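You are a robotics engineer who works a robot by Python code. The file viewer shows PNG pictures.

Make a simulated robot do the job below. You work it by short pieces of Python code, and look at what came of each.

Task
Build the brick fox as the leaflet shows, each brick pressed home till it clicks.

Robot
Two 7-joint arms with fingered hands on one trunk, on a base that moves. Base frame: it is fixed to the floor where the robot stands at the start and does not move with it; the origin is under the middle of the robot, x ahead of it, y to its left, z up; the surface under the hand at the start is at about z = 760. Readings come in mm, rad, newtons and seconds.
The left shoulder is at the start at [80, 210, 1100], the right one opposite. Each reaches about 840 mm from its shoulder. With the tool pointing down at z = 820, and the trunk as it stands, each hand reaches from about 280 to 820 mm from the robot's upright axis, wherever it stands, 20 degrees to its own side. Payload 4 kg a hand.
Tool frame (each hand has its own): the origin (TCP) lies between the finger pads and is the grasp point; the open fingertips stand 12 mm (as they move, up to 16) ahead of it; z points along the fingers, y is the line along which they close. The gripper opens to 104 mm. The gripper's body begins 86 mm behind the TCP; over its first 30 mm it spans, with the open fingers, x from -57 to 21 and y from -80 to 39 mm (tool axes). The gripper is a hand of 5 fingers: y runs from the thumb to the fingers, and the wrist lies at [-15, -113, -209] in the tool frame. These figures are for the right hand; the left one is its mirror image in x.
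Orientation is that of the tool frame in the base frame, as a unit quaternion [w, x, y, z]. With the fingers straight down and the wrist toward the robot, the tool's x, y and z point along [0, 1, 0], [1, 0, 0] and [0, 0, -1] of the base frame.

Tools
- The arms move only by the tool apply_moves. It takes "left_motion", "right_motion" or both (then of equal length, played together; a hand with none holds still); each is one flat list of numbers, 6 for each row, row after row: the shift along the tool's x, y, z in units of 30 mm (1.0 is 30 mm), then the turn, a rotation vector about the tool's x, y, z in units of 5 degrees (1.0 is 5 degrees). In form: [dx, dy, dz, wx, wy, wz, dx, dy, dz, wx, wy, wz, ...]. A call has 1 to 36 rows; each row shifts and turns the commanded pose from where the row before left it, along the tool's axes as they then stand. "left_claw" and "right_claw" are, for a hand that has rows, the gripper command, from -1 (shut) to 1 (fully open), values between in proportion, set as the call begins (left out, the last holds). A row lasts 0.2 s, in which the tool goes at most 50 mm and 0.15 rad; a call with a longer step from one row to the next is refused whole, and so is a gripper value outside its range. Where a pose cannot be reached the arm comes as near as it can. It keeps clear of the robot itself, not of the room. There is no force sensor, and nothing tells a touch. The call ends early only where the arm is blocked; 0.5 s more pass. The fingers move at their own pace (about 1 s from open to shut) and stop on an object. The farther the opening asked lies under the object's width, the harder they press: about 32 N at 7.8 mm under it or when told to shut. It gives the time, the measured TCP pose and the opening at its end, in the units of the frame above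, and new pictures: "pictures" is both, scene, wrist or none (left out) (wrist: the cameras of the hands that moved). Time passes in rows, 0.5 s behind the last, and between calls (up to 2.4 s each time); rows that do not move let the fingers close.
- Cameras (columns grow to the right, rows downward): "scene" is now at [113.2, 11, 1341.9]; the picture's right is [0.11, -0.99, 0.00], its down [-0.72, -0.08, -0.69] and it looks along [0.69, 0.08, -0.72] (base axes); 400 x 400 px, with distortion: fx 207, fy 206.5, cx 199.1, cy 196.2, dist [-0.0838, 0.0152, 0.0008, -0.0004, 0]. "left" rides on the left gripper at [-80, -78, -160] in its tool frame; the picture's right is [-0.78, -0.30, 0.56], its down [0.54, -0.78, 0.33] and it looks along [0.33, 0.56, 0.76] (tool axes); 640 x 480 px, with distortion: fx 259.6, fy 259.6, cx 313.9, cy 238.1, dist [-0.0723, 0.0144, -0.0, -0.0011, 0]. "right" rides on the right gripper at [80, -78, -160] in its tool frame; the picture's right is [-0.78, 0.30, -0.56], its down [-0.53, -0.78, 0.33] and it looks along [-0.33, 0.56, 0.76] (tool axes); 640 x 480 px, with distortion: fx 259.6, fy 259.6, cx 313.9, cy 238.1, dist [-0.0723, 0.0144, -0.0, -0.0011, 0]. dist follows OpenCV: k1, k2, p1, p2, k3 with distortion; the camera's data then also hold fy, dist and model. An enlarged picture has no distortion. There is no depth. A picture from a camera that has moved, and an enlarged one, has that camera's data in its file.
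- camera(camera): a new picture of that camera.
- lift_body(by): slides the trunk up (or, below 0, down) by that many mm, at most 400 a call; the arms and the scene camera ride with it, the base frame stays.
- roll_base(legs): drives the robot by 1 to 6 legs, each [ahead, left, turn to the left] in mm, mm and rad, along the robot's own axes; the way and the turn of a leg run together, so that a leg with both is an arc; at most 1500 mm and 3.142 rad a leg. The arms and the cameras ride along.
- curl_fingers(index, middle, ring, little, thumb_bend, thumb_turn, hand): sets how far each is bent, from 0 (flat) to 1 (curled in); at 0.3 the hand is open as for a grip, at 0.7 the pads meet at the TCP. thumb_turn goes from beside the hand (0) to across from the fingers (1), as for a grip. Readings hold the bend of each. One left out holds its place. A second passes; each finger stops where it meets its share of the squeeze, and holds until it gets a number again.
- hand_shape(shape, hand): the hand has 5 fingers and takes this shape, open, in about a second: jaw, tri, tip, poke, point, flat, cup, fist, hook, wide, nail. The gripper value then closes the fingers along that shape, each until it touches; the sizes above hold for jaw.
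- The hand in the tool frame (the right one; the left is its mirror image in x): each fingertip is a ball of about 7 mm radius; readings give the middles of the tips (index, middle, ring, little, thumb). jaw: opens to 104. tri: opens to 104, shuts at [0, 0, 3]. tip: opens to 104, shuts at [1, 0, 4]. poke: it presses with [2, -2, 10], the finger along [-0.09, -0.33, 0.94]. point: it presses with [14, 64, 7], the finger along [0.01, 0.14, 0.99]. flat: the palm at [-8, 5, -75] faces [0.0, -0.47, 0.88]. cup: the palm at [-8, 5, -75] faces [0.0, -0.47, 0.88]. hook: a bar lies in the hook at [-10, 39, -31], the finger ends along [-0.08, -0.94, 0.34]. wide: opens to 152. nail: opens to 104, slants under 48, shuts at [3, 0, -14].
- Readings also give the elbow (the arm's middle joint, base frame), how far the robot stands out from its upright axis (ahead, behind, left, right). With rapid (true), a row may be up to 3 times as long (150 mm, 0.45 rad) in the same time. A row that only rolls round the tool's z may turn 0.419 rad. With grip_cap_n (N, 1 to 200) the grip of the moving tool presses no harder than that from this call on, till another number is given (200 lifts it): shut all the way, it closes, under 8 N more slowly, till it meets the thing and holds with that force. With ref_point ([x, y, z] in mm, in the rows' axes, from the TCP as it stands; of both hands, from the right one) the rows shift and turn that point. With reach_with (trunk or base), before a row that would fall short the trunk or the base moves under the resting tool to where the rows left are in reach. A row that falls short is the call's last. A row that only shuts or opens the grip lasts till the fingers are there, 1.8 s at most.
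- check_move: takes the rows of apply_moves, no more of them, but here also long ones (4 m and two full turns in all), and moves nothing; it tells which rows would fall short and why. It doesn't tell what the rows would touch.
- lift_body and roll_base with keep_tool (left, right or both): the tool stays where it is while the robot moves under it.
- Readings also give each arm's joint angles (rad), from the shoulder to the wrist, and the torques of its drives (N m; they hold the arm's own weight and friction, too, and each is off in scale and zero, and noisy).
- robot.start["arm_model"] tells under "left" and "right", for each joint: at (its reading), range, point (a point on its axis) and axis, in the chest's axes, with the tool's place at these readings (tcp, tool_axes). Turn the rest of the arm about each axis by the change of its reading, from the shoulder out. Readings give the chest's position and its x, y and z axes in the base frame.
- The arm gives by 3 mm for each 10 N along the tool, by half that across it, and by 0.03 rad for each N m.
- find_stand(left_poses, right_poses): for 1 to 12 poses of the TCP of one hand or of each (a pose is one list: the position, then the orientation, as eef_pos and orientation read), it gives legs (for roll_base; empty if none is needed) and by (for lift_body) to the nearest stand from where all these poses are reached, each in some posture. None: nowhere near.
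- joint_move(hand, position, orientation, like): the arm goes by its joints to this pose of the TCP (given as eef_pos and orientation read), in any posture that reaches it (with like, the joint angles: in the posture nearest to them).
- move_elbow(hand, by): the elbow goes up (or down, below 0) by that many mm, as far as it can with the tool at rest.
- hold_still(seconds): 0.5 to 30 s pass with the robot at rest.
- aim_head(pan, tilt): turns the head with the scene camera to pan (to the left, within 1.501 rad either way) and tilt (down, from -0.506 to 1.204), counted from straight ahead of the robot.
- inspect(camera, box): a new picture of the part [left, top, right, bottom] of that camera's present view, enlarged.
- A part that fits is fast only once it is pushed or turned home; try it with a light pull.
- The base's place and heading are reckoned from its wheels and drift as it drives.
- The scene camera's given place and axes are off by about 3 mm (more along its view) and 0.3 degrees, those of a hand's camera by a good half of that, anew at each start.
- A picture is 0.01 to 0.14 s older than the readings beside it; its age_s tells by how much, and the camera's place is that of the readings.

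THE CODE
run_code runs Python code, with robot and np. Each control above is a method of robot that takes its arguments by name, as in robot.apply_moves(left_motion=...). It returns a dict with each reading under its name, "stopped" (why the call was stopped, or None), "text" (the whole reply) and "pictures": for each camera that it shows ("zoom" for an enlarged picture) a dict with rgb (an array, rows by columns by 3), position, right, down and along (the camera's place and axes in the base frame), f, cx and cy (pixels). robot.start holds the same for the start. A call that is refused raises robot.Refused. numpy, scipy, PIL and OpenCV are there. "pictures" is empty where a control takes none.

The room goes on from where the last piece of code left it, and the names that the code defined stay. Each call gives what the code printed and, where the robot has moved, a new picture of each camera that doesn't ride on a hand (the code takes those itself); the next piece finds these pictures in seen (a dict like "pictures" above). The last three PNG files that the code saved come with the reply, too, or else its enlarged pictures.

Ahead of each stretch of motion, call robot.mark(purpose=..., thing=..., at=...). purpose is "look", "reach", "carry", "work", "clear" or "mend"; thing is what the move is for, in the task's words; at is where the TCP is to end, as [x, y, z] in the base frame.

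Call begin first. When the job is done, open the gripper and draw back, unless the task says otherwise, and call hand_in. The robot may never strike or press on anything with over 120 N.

Request:
begin()

```text
The code runs in /workdir/runs/start0.
t: 0.0
left_eef_pos: [415.3, 350.0, 1052.0]
left_orientation: [0.0, 0.707, 0.707, -0.001]
left_finger_gap: 103.6
left_shape: jaw
left_bend: [0.3, 0.3, 0.3, 0.3, 0.3, 0.97]
left_fingertips: [[-6.7, 57.5, 3.0], [11.4, 59.5, 4.3], [27.8, 59.7, 0.4], [42.6, 56.8, -19.1], [0.0, -59.7, 1.9]]
left_joint angles: [1.155, 1.319, -0.572, 1.911, 1.222, -2.014, 0.363]
left_joint torques: [-0.8, 10.62, 4.77, -0.13, -0.15, 0.84, 0.16]
left_elbow: [184.9, 473.6, 1009.1]
right_eef_pos: [539.9, -24.7, 1016.7]
right_orientation: [-0.001, 0.707, 0.707, -0.002]
right_finger_gap: 103.6
right_shape: jaw
right_bend: [0.3, 0.3, 0.3, 0.3, 0.3, 0.97]
right_fingertips: [[5.9, 58.3, 3.3], [-10.7, 59.0, 4.4], [-28.0, 59.1, -0.1], [-43.8, 57.4, -18.9], [-0.6, -58.8, 2.2]]
right_joint angles: [-0.548, 1.127, 0.126, 1.536, -0.428, -2.014, 0.145]
right_joint torques: [0.53, 13.04, -0.73, 3.59, -0.18, 0.81, 0.0]
right_elbow: [305.1, -71.2, 951.2]
trunk travel left (down, up): [-475.0, 365.0]
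robot x, y, heading: [1.8, 1.5, -0.001]
stands out: [616.0, 270.0, 550.0, 297.0]
chest position: [2.8, 1.3, 1100.5]
chest axes: [[1.0, 0.0, -0.0025], [0.0, 1.0, -0.0015], [0.0025, 0.0015, 1.0]]
head pan, tilt: [0.113, 0.806]
at 0 s; pictures: scene
```

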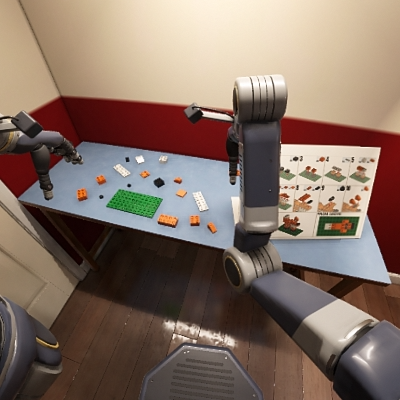

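```python
print(robot.start.keys())
print(robot.start['arm_model'])
from PIL import Image
import cv2, os
print(os.getcwd())
def save(p,name):
    Image.fromarray(np.asarray(p['rgb']).astype(np.uint8)).save(name)
r=robot.inspect(camera='scene',box=[270,135,390,255]); z=r['pictures']['zoom']; print({k:v for k,v in z.items() if k!='rgb'}, z['rgb'].shape); save(z,'a.png')
r=robot.inspect(camera='scene',box=[65,115,235,285]); z=r['pictures']['zoom']; save(z,'b.png')
r=robot.camera(camera='right'); save(r['pictures']['right'],'c.png')
```

```text
dict_keys(['stopped', 'text', 't', 'left_eef_pos', 'left_orientation', 'left_finger_gap', 'left_shape', 'left_bend', 'left_fingertips', 'left_joint angles', 'left_joint torques', 'left_elbow', 'right_eef_pos', 'right_orientation', 'right_finger_gap', 'right_shape', 'right_bend', 'right_fingertips', 'right_joint angles', 'right_joint torques', 'right_elbow', 'trunk travel left (down, up)', 'robot x, y, heading', 'stands out', 'chest position', 'chest axes', 'head pan, tilt', 'pictures', 'arm_model'])
{'left': {'at': [1.15558, 1.31895, -0.5716, 1.91148, 1.22138, -2.01341, 0.36268], 'range': [[-1.8675, 1.8675], [-1.15192, 2.16421], [-2.56563, 2.56563], [0.03491, 2.56563], [-2.86234, 2.86234], [-2.00713, 2.00713], [-3.00197, 3.00197]], 'point': [[77.1, 208.3, 70.6], [77.2, 208.4, 0.6], [112.5, 288.2, -21.6], [183.1, 474.9, -89.8], [211.5, 427.4, -8.8], [295.9, 361.6, 164.9], [338.3, 361.8, 109.1]], 'axis': [[-0.0025, -0.0015, 1.0], [0.915, -0.4034, 0.0017], [-0.3913, -0.8865, 0.2468], [0.7165, -0.4618, -0.5229], [-0.4136, 0.3224, -0.8515], [-0.2825, -0.9345, -0.2166], [-0.605, -0.0016, 0.7962]], 'slides': [False, False, False, False, False, False, False], 'tcp': [410.2, 347.1, -43.9], 'tool_axes': [[0.0, 1.0, 0.002], [1.0, 0.0, 0.004], [0.004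, 0.002, -1.0]]}, 'right': {'at': [-0.54856, 1.12836, 0.12566, 1.53659, -0.42726, -2.01463, 0.14573], 'range': [[-1.8675, 1.8675], [-1.15192, 2.16421], [-2.56563, 2.56563], [0.03491, 2.56563], [-2.86234, 2.86234], [-2.00713, 2.00713], [-3.00197, 3.00197]], 'point': [[77.1, -211.7, 70.0], [77.2, -211.6, 0.0], [146.7, -169.2, -38.3], [300.4, -72.3, -145.6], [328.6, -69.3, -51.8], [420.8, -42.9, 128.3], [463.1, -42.8, 72.5]], 'axis': [[0.0025, 0.0015, -1.0], [0.5215, -0.8533, 0.0], [0.7722, 0.4719, -0.4256], [0.4718, -0.8744, -0.1134], [0.4518, 0.1293, 0.8827], [0.1157, -0.9896, 0.0858], [0.6049, 0.0017, -0.7963]], 'slides': [False, False, False, False, False, False, False], 'tcp': [535.0, -27.4, -80.5], 'tool_axes': [[-0.0001, 1.0, 0.0021], [1.0, 0.0001, 0.0039], [0.0039, 0.0021, -1.0]]}}
/workdir/runs/start0
{'position': array([ 113.2,   11. , 1341.9]), 'right': array([ 0.1132, -0.9936,  0.0012]), 'down': array([-0.7191, -0.0827, -0.69  ]), 'along': array([ 0.6857,  0.0772, -0.7238]), 'f': 614.4, 'cx': -212.8, 'cy': 204.5, 'age_s': 0.056} (400, 400, 3)
at 0 s; pictures: a.png, b.png, c.png
```

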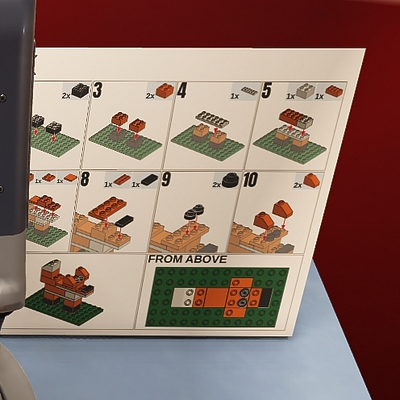

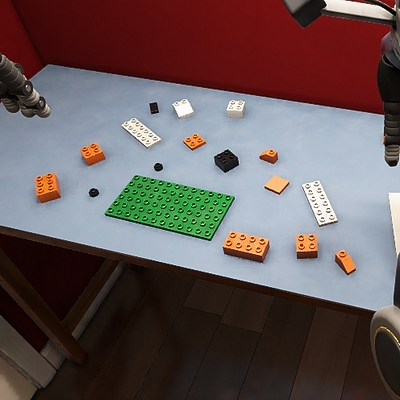

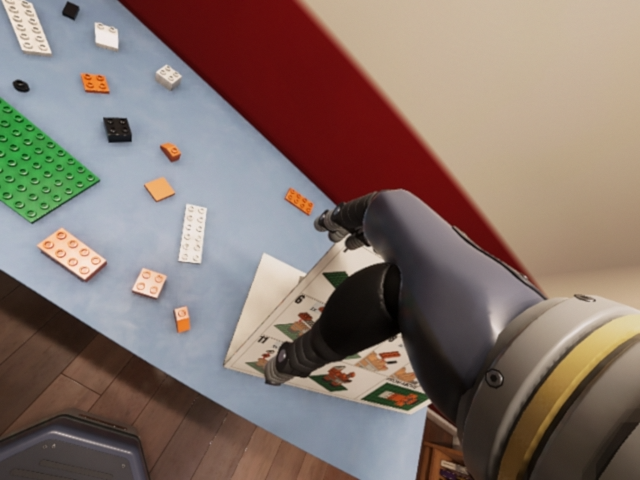

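```python
def zoom(cam,box,name=None):
    r=robot.inspect(camera=cam,box=[int(round(b)) for b in box]); z=r['pictures']['zoom']
    if name: save(z,name)
    return z
def up(img,k): return cv2.resize(img,None,fx=k,fy=k,interpolation=cv2.INTER_CUBIC)
a=zoom('scene',[275,150,335,210]); b=zoom('scene',[325,150,385,210]); c=zoom('scene',[275,185,335,245]); d=zoom('scene',[315,185,375,245])
Image.fromarray(up(np.vstack([np.hstack([a['rgb'],b['rgb']]),np.hstack([c['rgb'],d['rgb']])]),1.5)).save('a.png')
r=robot.camera(camera='left'); save(r['pictures']['left'],'b.png')
```

```text
at 0 s; pictures: a.png, b.png
```

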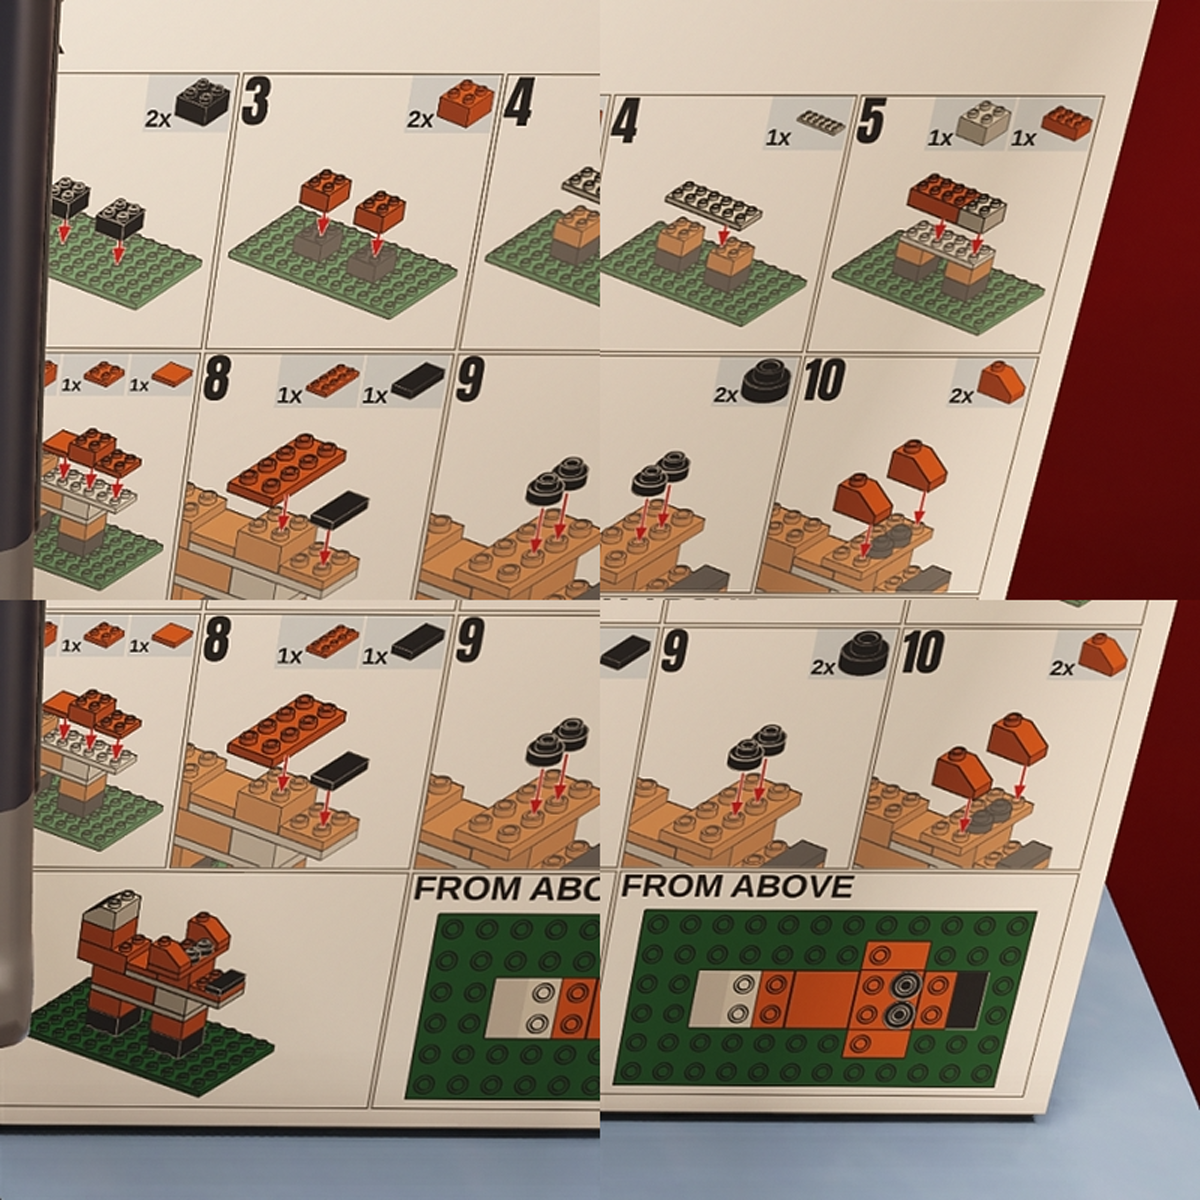

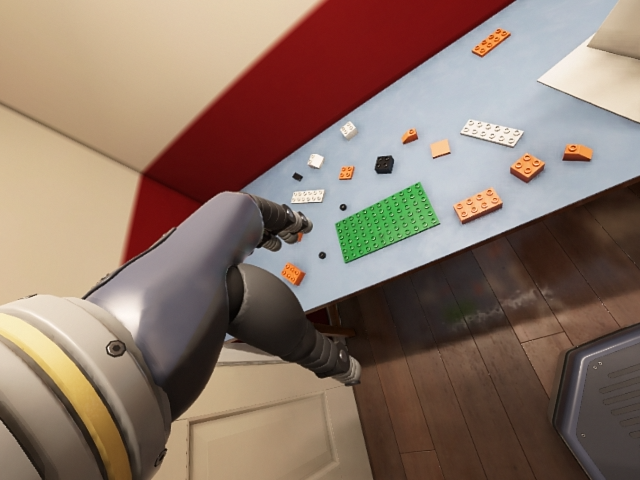

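```python
a=zoom('right',[220,235,380,395]); print(a['rgb'].shape); save(a,'a.png')
b=zoom('scene',[70,135,150,215]); c=zoom('scene',[140,135,220,215]); d=zoom('scene',[140,175,220,255]); e=zoom('scene',[70,175,150,255])
Image.fromarray(up(np.vstack([np.hstack([b['rgb'],c['rgb']]),np.hstack([e['rgb'],d['rgb']])]),1.5)).save('b.png')
```

```text
(480, 640, 3)
at 0 s; pictures: a.png, b.png
```

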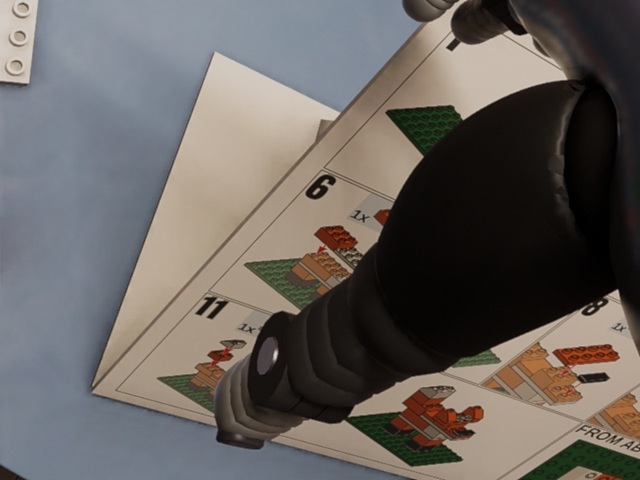

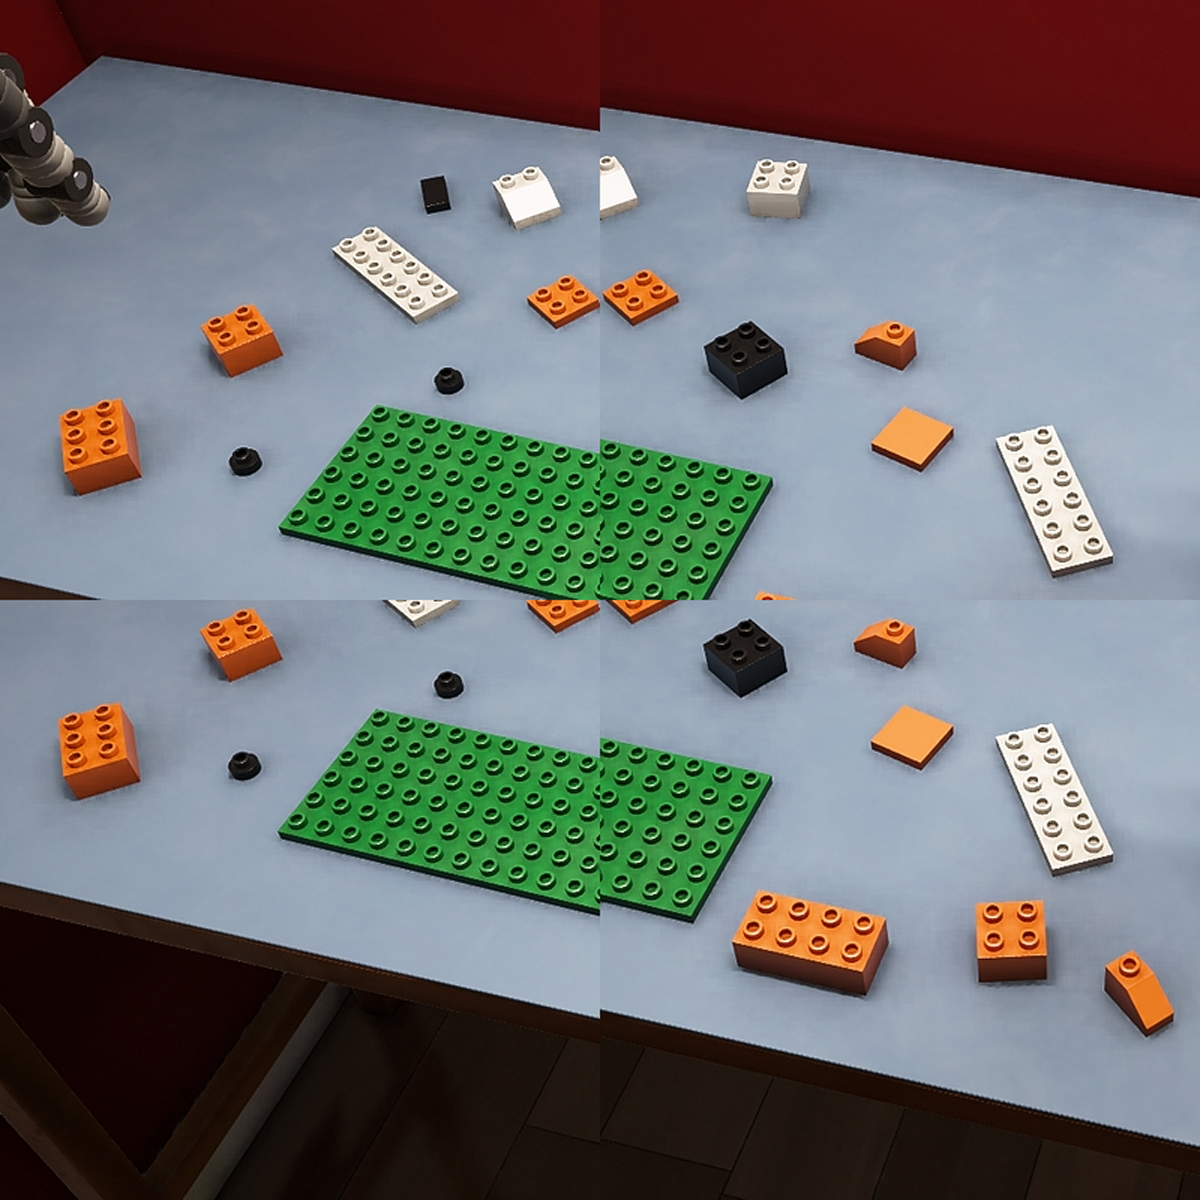

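```python
def ray(p,u,v):
    d=np.array(p['along'])+ (u-p['cx'])/p['f']*np.array(p['right'])+(v-p['cy'])/p['f']*np.array(p['down'])
    return np.array(p['position'],float), d/np.linalg.norm(d)
def hit(p,u,v,z):
    o,d=ray(p,u,v); return o+d*(z-o[2])/d[2]
def proj(p,X):
    X=np.atleast_2d(X)-np.array(p['position']); zz=X@np.array(p['along'])
    return np.stack([p['cx']+p['f']*(X@np.array(p['right']))/zz, p['cy']+p['f']*(X@np.array(p['down']))/zz],-1)
g=zoom('scene',[100,175,170,245]); 
Image.fromarray(up(g['rgb'],3)).save('a.png')
print({k:v for k,v in g.items() if k!='rgb'})
h=zoom('left',[325,170,455,270]); Image.fromarray(up(h['rgb'],2)).save('b.png')
print({k:v for k,v in h.items() if k!='rgb'})
h2=zoom('right',[0,0,330,330]); Image.fromarray(up(h2['rgb'],2)).save('c.png')
```

```text
{'position': array([ 113.2,   11. , 1341.9]), 'right': array([ 0.1132, -0.9936,  0.0012]), 'down': array([-0.7191, -0.0827, -0.69  ]), 'along': array([ 0.6857,  0.0772, -0.7238]), 'f': 1146.6, 'cx': 561.4, 'cy': 121.8, 'age_s': 0.056}
{'position': array([ 338.7,  270. , 1213.1]), 'right': array([-0.2962, -0.7764, -0.5562]), 'down': array([-0.777 ,  0.5346, -0.3324]), 'along': array([ 0.5555,  0.3337, -0.7616]), 'f': 1213.8, 'cx': -45.3, 'cy': 327.1, 'age_s': 0.022}
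at 0 s; pictures: a.png, b.png, c.png
```

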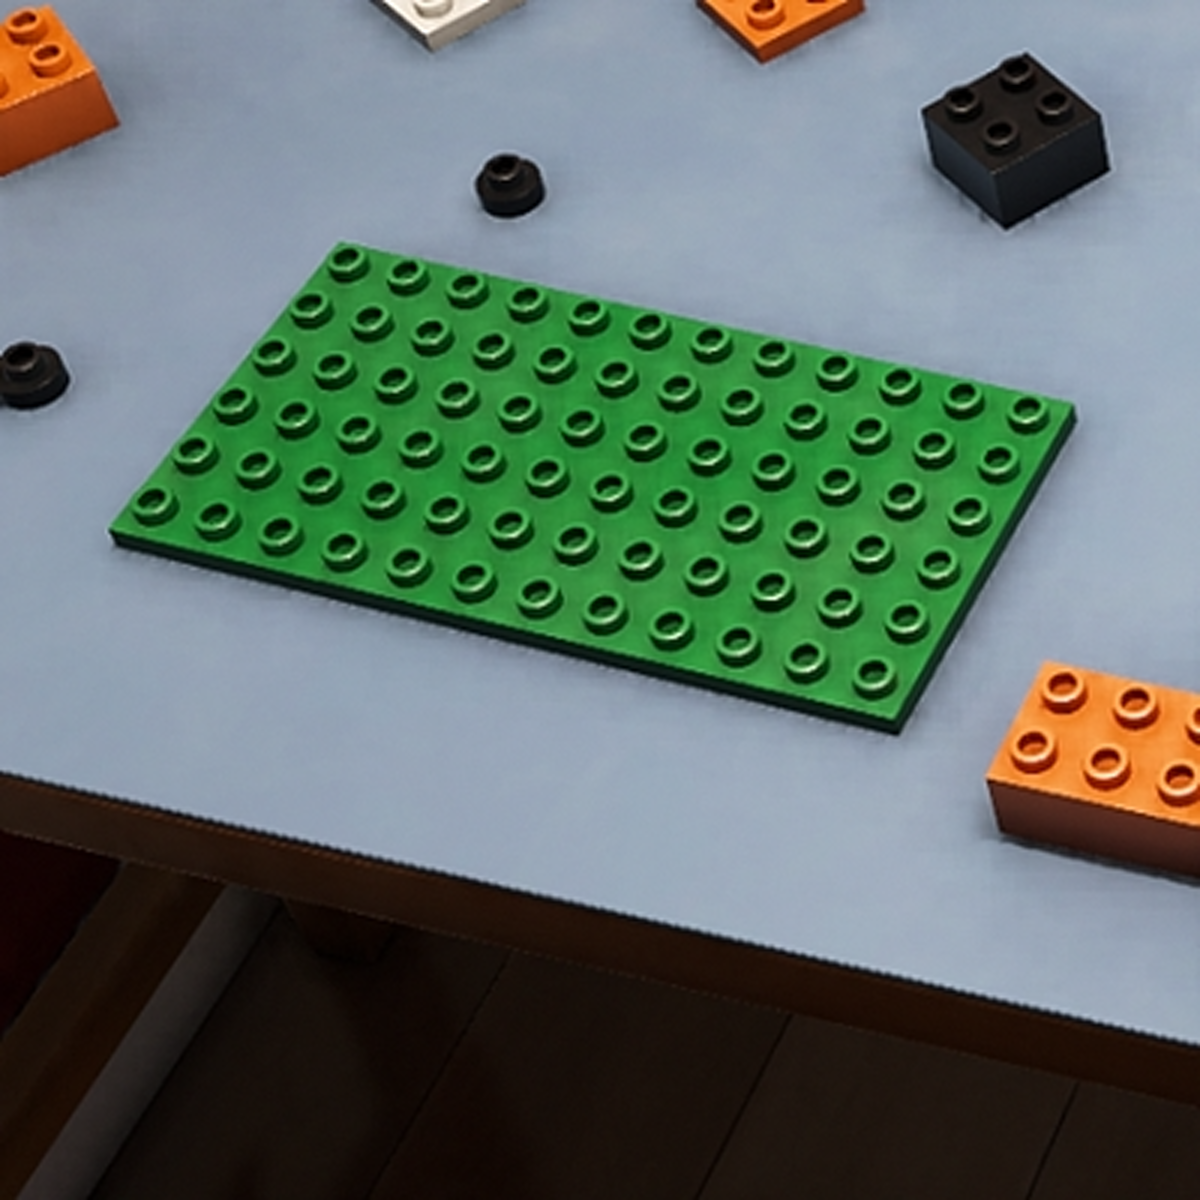

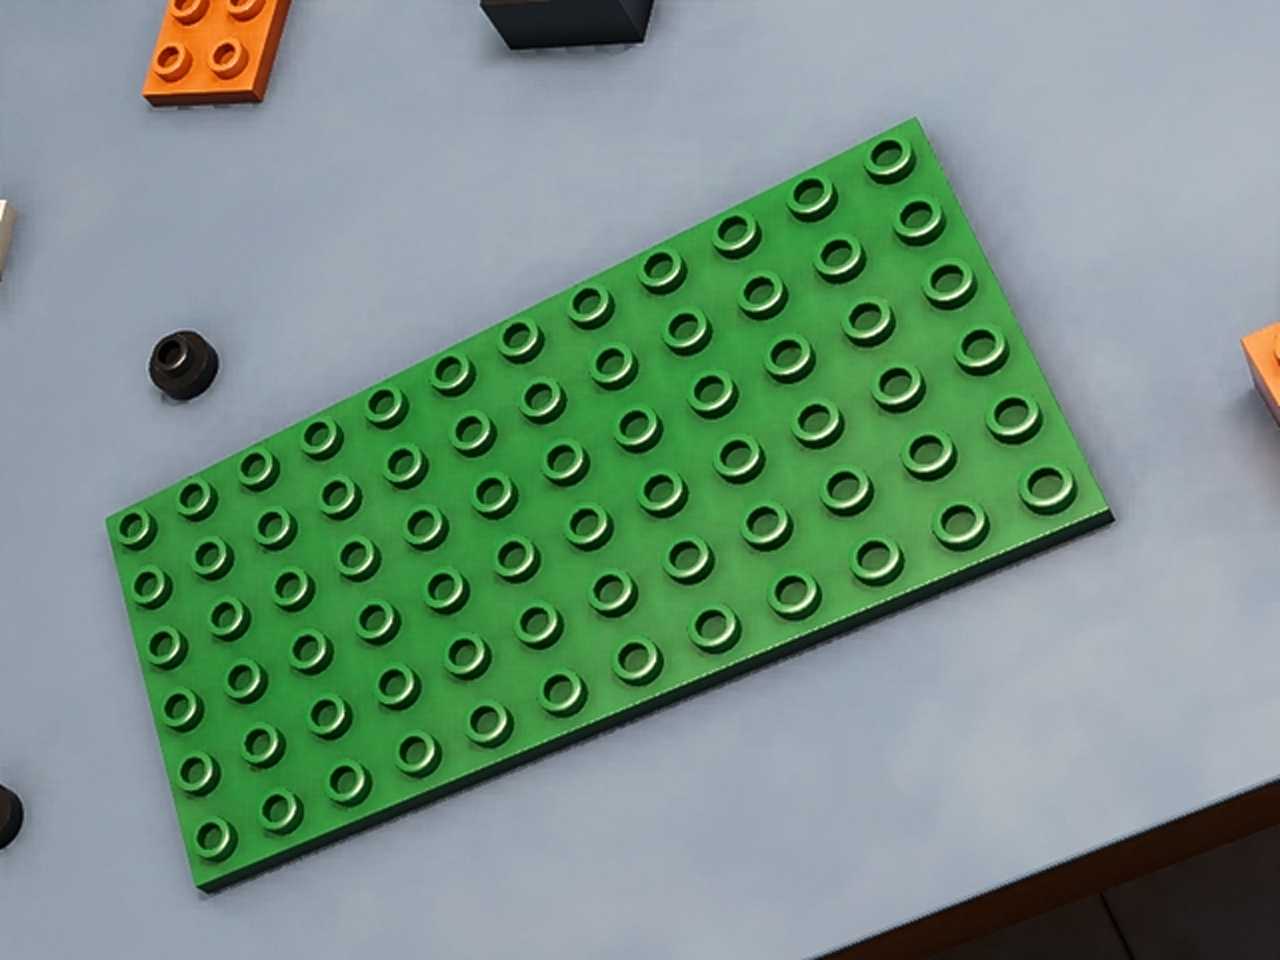

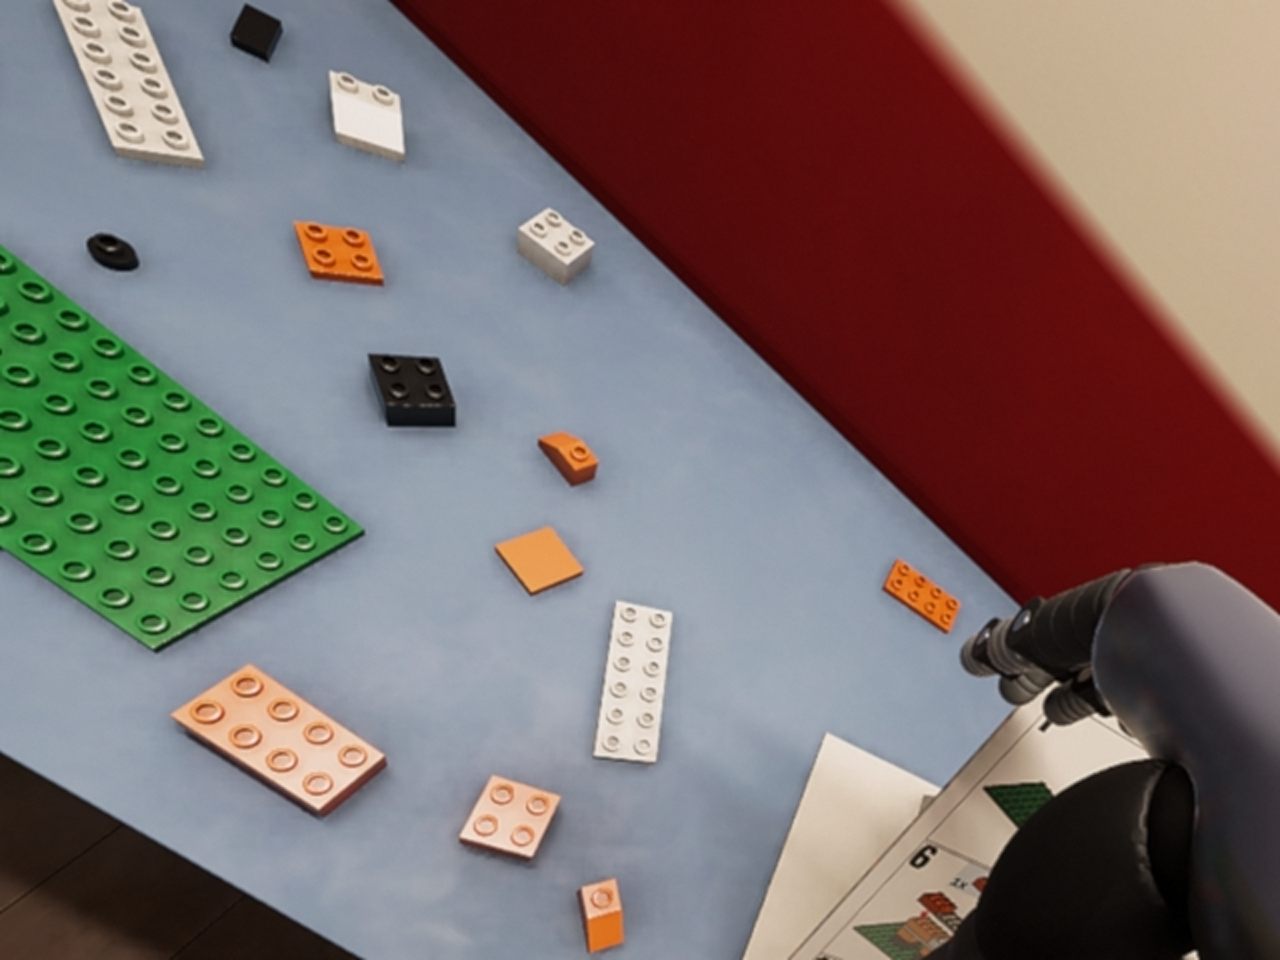

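```python
def tri(obs):
    A=np.zeros((3,3));b=np.zeros(3)
    for p,u,v in obs:
        o,d=ray(p,u,v); M=np.eye(3)-np.outer(d,d); A+=M; b+=M@o
    X=np.linalg.solve(A,b)
    return X,[float(np.linalg.norm(np.cross(X-ray(p,u,v)[0],ray(p,u,v)[1]))) for p,u,v in obs]
def k(u,s): return (u+0.5)/s-0.5
cs=[((339,240),(106,519)),((1074,403),(916,117)),((899,721),(1110,507)),((109,530),(198,884))]
C=[]
for a,b in cs:
    X,e=tri([(g,k(a[0],3),k(a[1],3)),(h,k(b[0],2),k(b[1],2))]); print(X.round(1),np.round(e,2)); C.append(X)
C=np.array(C); print(np.linalg.norm(C-np.roll(C,1,0),axis=1))
s=robot.start['pictures']['scene']; print({k_:v for k_,v in s.items() if k_!='rgb'})
a=zoom('left',[440,0,640,150]); Image.fromarray(up(a['rgb'],2)).save('a.png')
a=zoom('left',[240,110,400,300]); Image.fromarray(up(a['rgb'],2)).save('b.png')
a=zoom('scene',[0,120,110,230]); Image.fromarray(up(a['rgb'],2)).save('c.png')
```

```text
[683.5 413.3 743.1] [1.64 1.64]
[644.7 215.9 749.8] [0.88 0.88]
[547.9 231.7 749.8] [1.27 1.27]
[583.4 427.9 745.9] [1.86 1.86]
[101.15874292 201.23921188  98.09816497 199.42965643]
{'position': array([ 113.2,   11. , 1341.9]), 'right': array([ 0.1132, -0.9936,  0.0012]), 'down': array([-0.7191, -0.0827, -0.69  ]), 'along': array([ 0.6857,  0.0772, -0.7238]), 'f': 207.0, 'cx': 199.1, 'cy': 196.2, 'fy': 206.5, 'dist': array([-0.0838,  0.0152,  0.0008, -0.0004,  0.    ]), 'model': 'radial', 'age_s': 0.056}
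at 0 s; pictures: a.png, b.png, c.png
```

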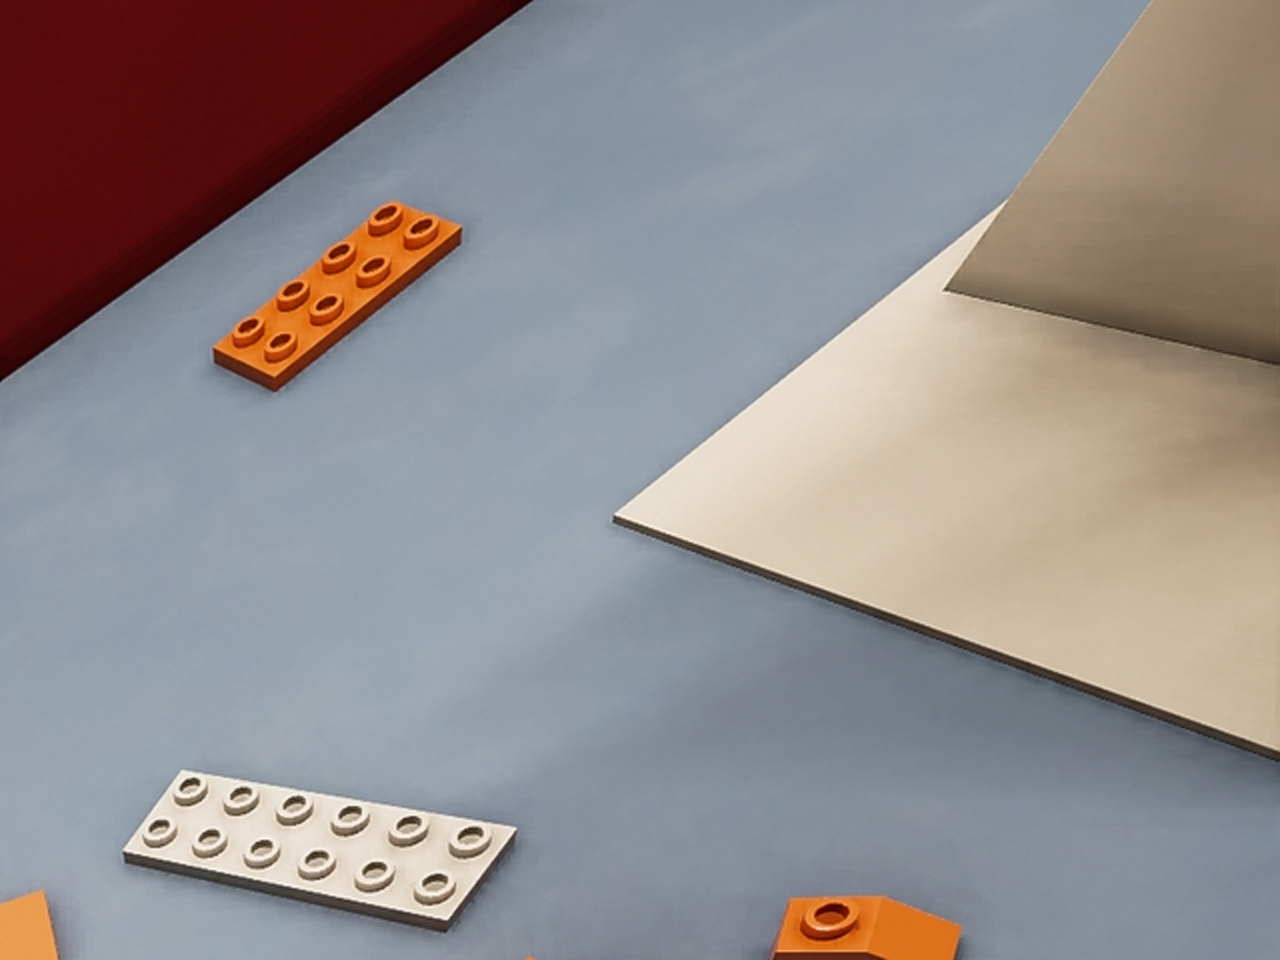

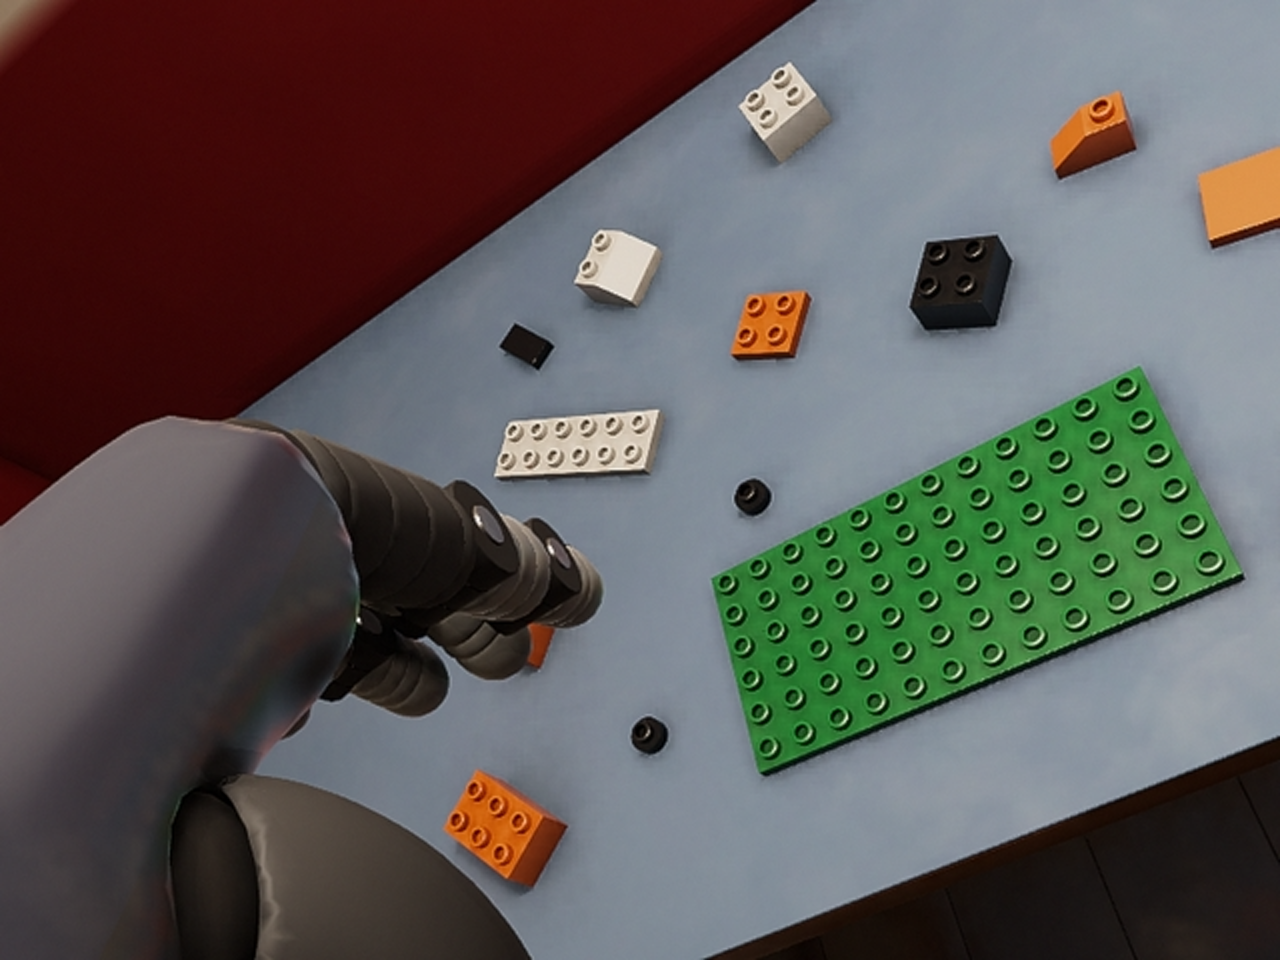

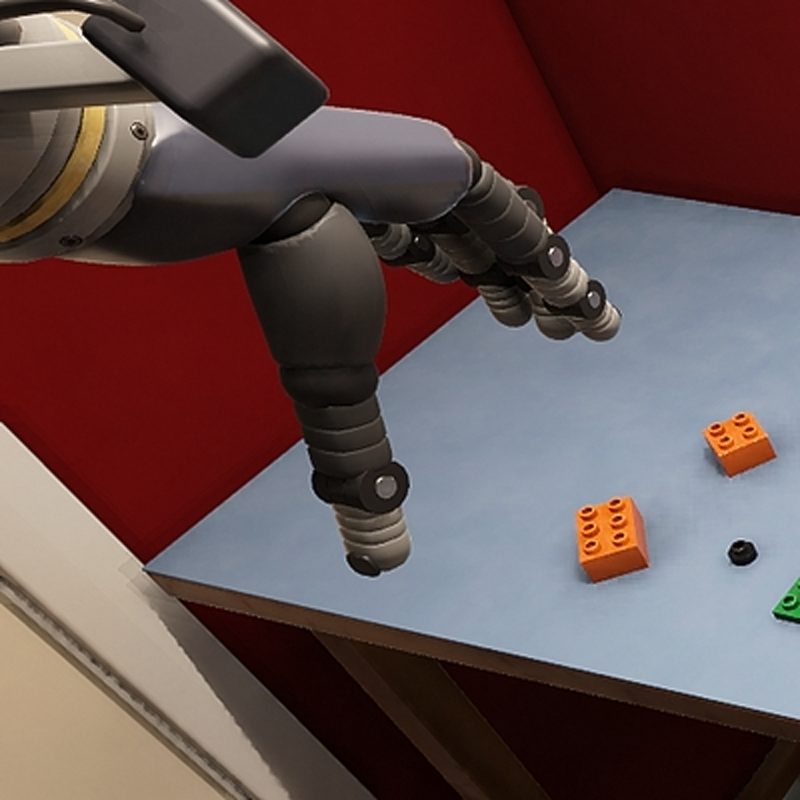

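```python
def projd(p,X):
    X=np.atleast_2d(X)-np.array(p['position']); zz=X@np.array(p['along'])
    x=(X@np.array(p['right']))/zz; y=(X@np.array(p['down']))/zz
    if 'dist' in p:
        k1,k2,p1,p2,k3=p['dist']; r2=x*x+y*y; rad=1+k1*r2+k2*r2**2+k3*r2**3
        x,y=x*rad+2*p1*x*y+p2*(r2+2*x*x), y*rad+p1*(r2+2*y*y)+2*p2*x*y
    uv=np.stack([p['cx']+p['f']*x,p['cy']+p.get('fy',p['f'])*y],-1)
    uv[zz<=1]=-1e4
    return uv
def ortho(p,x0,x1,y0,y1,z,res):
    xs=np.arange(x1,x0,-res); ys=np.arange(y1,y0,-res)
    XX,YY=np.meshgrid(xs,ys,indexing='ij')
    uv=projd(p,np.stack([XX.ravel(),YY.ravel(),np.full(XX.size,z)],-1)).reshape(XX.shape+(2,)).astype(np.float32)
    return cv2.remap(np.asarray(p['rgb']).astype(np.uint8),uv[...,0],uv[...,1],cv2.INTER_CUBIC)
L0=robot.camera(camera='left')['pictures']['left']; R0=robot.camera(camera='right')['pictures']['right']; S0=robot.camera(camera='scene')['pictures']['scene']
Image.fromarray(np.vstack([ortho(p,300,1050,-700,900,760,1.5) for p in (S0,L0,R0)])).save('a.png')
a=zoom('right',[340,340,480,480]); save(a,'b.png')
a=zoom('scene',[330,180,400,300]); save(a,'c.png')
```

```text
at 0 s; pictures: a.png, b.png, c.png
```

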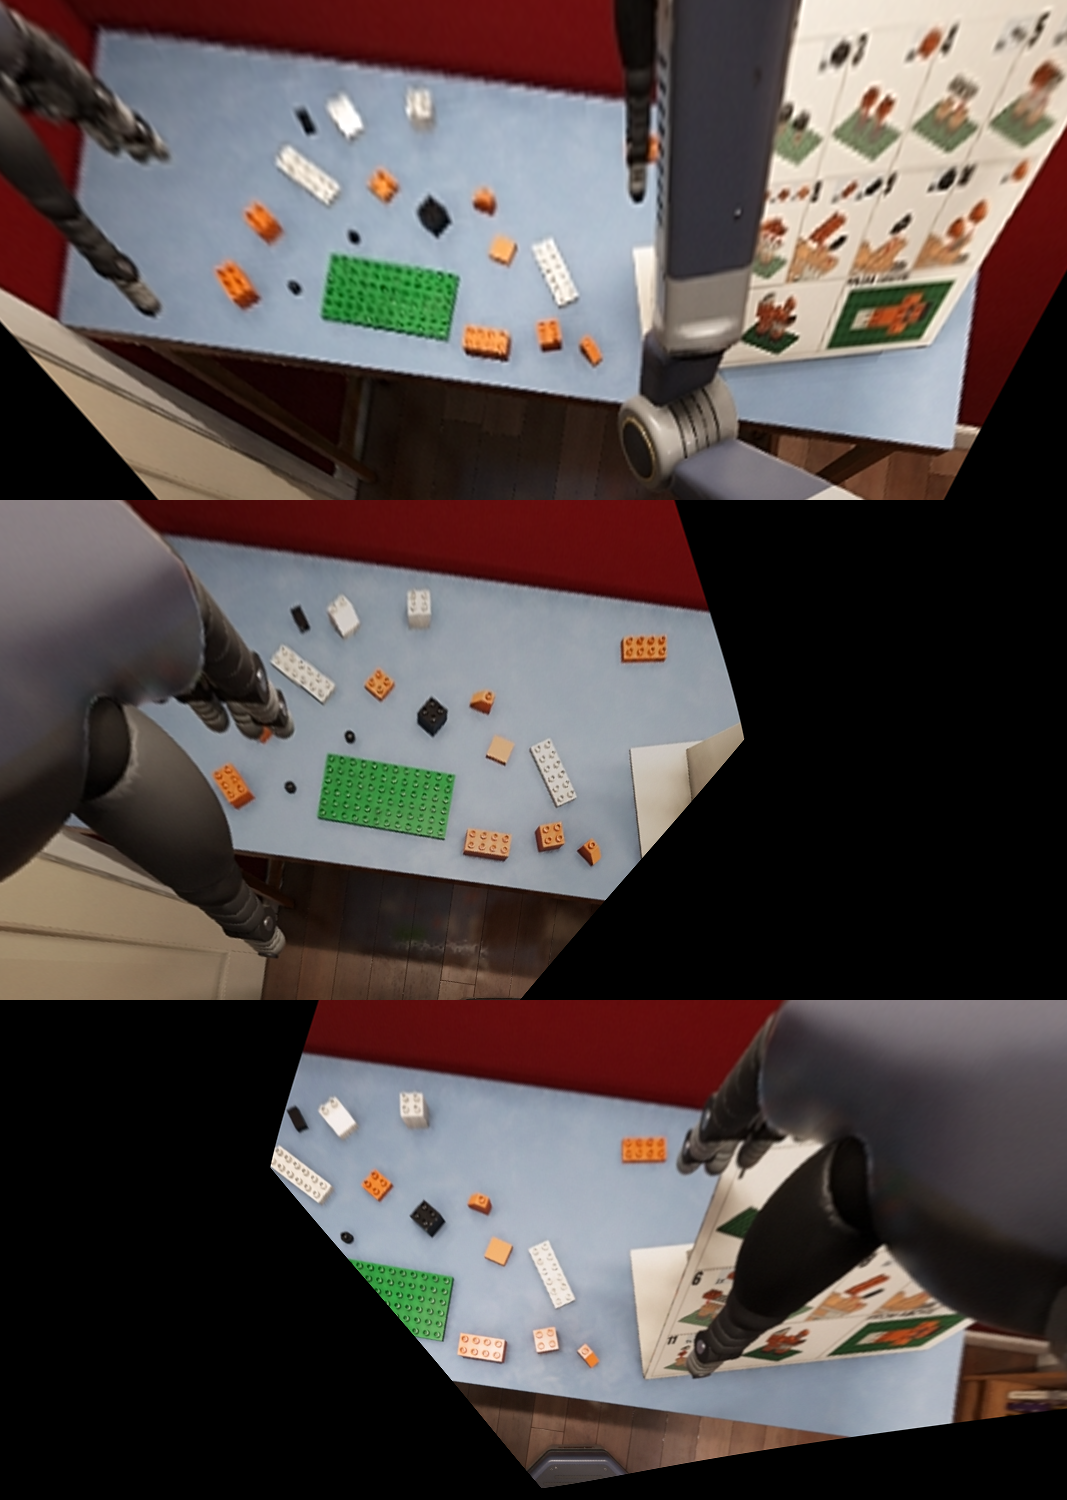

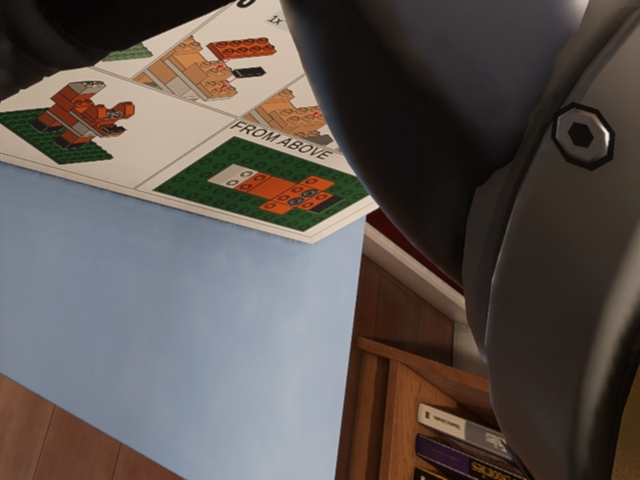

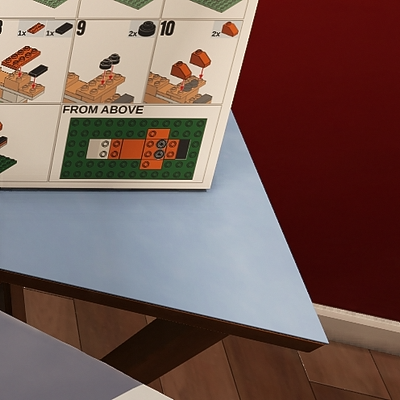

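```python
from scipy.spatial.transform import Rotation as Rot
from scipy.optimize import least_squares
def undist(p,u,v):
    if 'dist' not in p: return u,v
    K=np.array([[p['f'],0,p['cx']],[0,p.get('fy',p['f']),p['cy']],[0,0,1]])
    q=cv2.undistortPoints(np.array([[[u,v]]],float),K,np.array(p['dist']))[0,0]
    return p['cx']+p['f']*q[0],p['cy']+p['f']*q[1]
def hitd(p,u,v,z): return hit(p,*undist(p,u,v),z)
BL=hitd(R0,225,367,762); BR=hitd(S0,361,237,762); print(BL,BR,np.linalg.norm(BL-BR))
e=(BR-BL)/np.linalg.norm(BR-BL)
o,d=ray(S0,*undist(S0,380,148)); t=((BR-o)@e)/(d@e); TR=o+t*d; print('top right',TR,np.linalg.norm(TR-BR), 'TL',TR-BR+BL)
for nm,(u,v) in dict(nl=(20,199),fl=(85,143),nr=(392,284)).items(): print(nm,hitd(S0,u,v,760))
for u,v in [(185,345),(215,350),(145,378),(250,385)]: print('base',hitd(S0,u,v,250))
# ortho from zooms
zs=[zoom('left',b) for b in ([270,100,430,220],[400,100,600,250],[270,190,430,310],[430,10,550,100])]
im=np.zeros((500*2,720*2,3),np.uint8)
for z in zs:
    o_=ortho(z,450,950,-120,600,766,0.5); m=cv2.erode((o_.sum(2)>0).astype(np.uint8),np.ones((7,7)))>0; im[m]=o_[m]
for x in range(500,950,50): cv2.line(im,(0,int((950-x)*2)),(20,int((950-x)*2)),(255,255,0)); cv2.putText(im,str(x),(22,int((950-x)*2)+4),0,0.5,(255,255,0))
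for y in range(-100,600,50): cv2.line(im,(int((600-y)*2),0),(int((600-y)*2),20),(255,255,0)); cv2.putText(im,str(y),(int((600-y)*2)-12,35),0,0.5,(255,255,0))
Image.fromarray(im).save('a.png')
a=zoom('scene',[0,190,200,400]); Image.fromarray(up(a['rgb'],2)).save('b.png')
```

```text
[482.06713195 -69.06462956 762.        ] [ 534.63807148 -498.41560935  762.        ] 432.55747309799744
top right [ 686.27245415 -479.84906977 1017.90525807] 298.03557423295456 TL [ 633.70151461  -50.49808997 1017.90525807]
nl [566.2823804 795.0829382 760.       ]
fl [987.53250014 725.38736012 760.        ]
nr [ 375.20696766 -530.49351463  760.        ]
base [233.96349487  86.09724451 250.        ]
base [229.79916692 -47.30907545 250.        ]
base [ 95.47468686 231.01673802 250.        ]
base [ 121.09174918 -197.0148667   250.        ]
at 0 s; pictures: a.png, b.png
```

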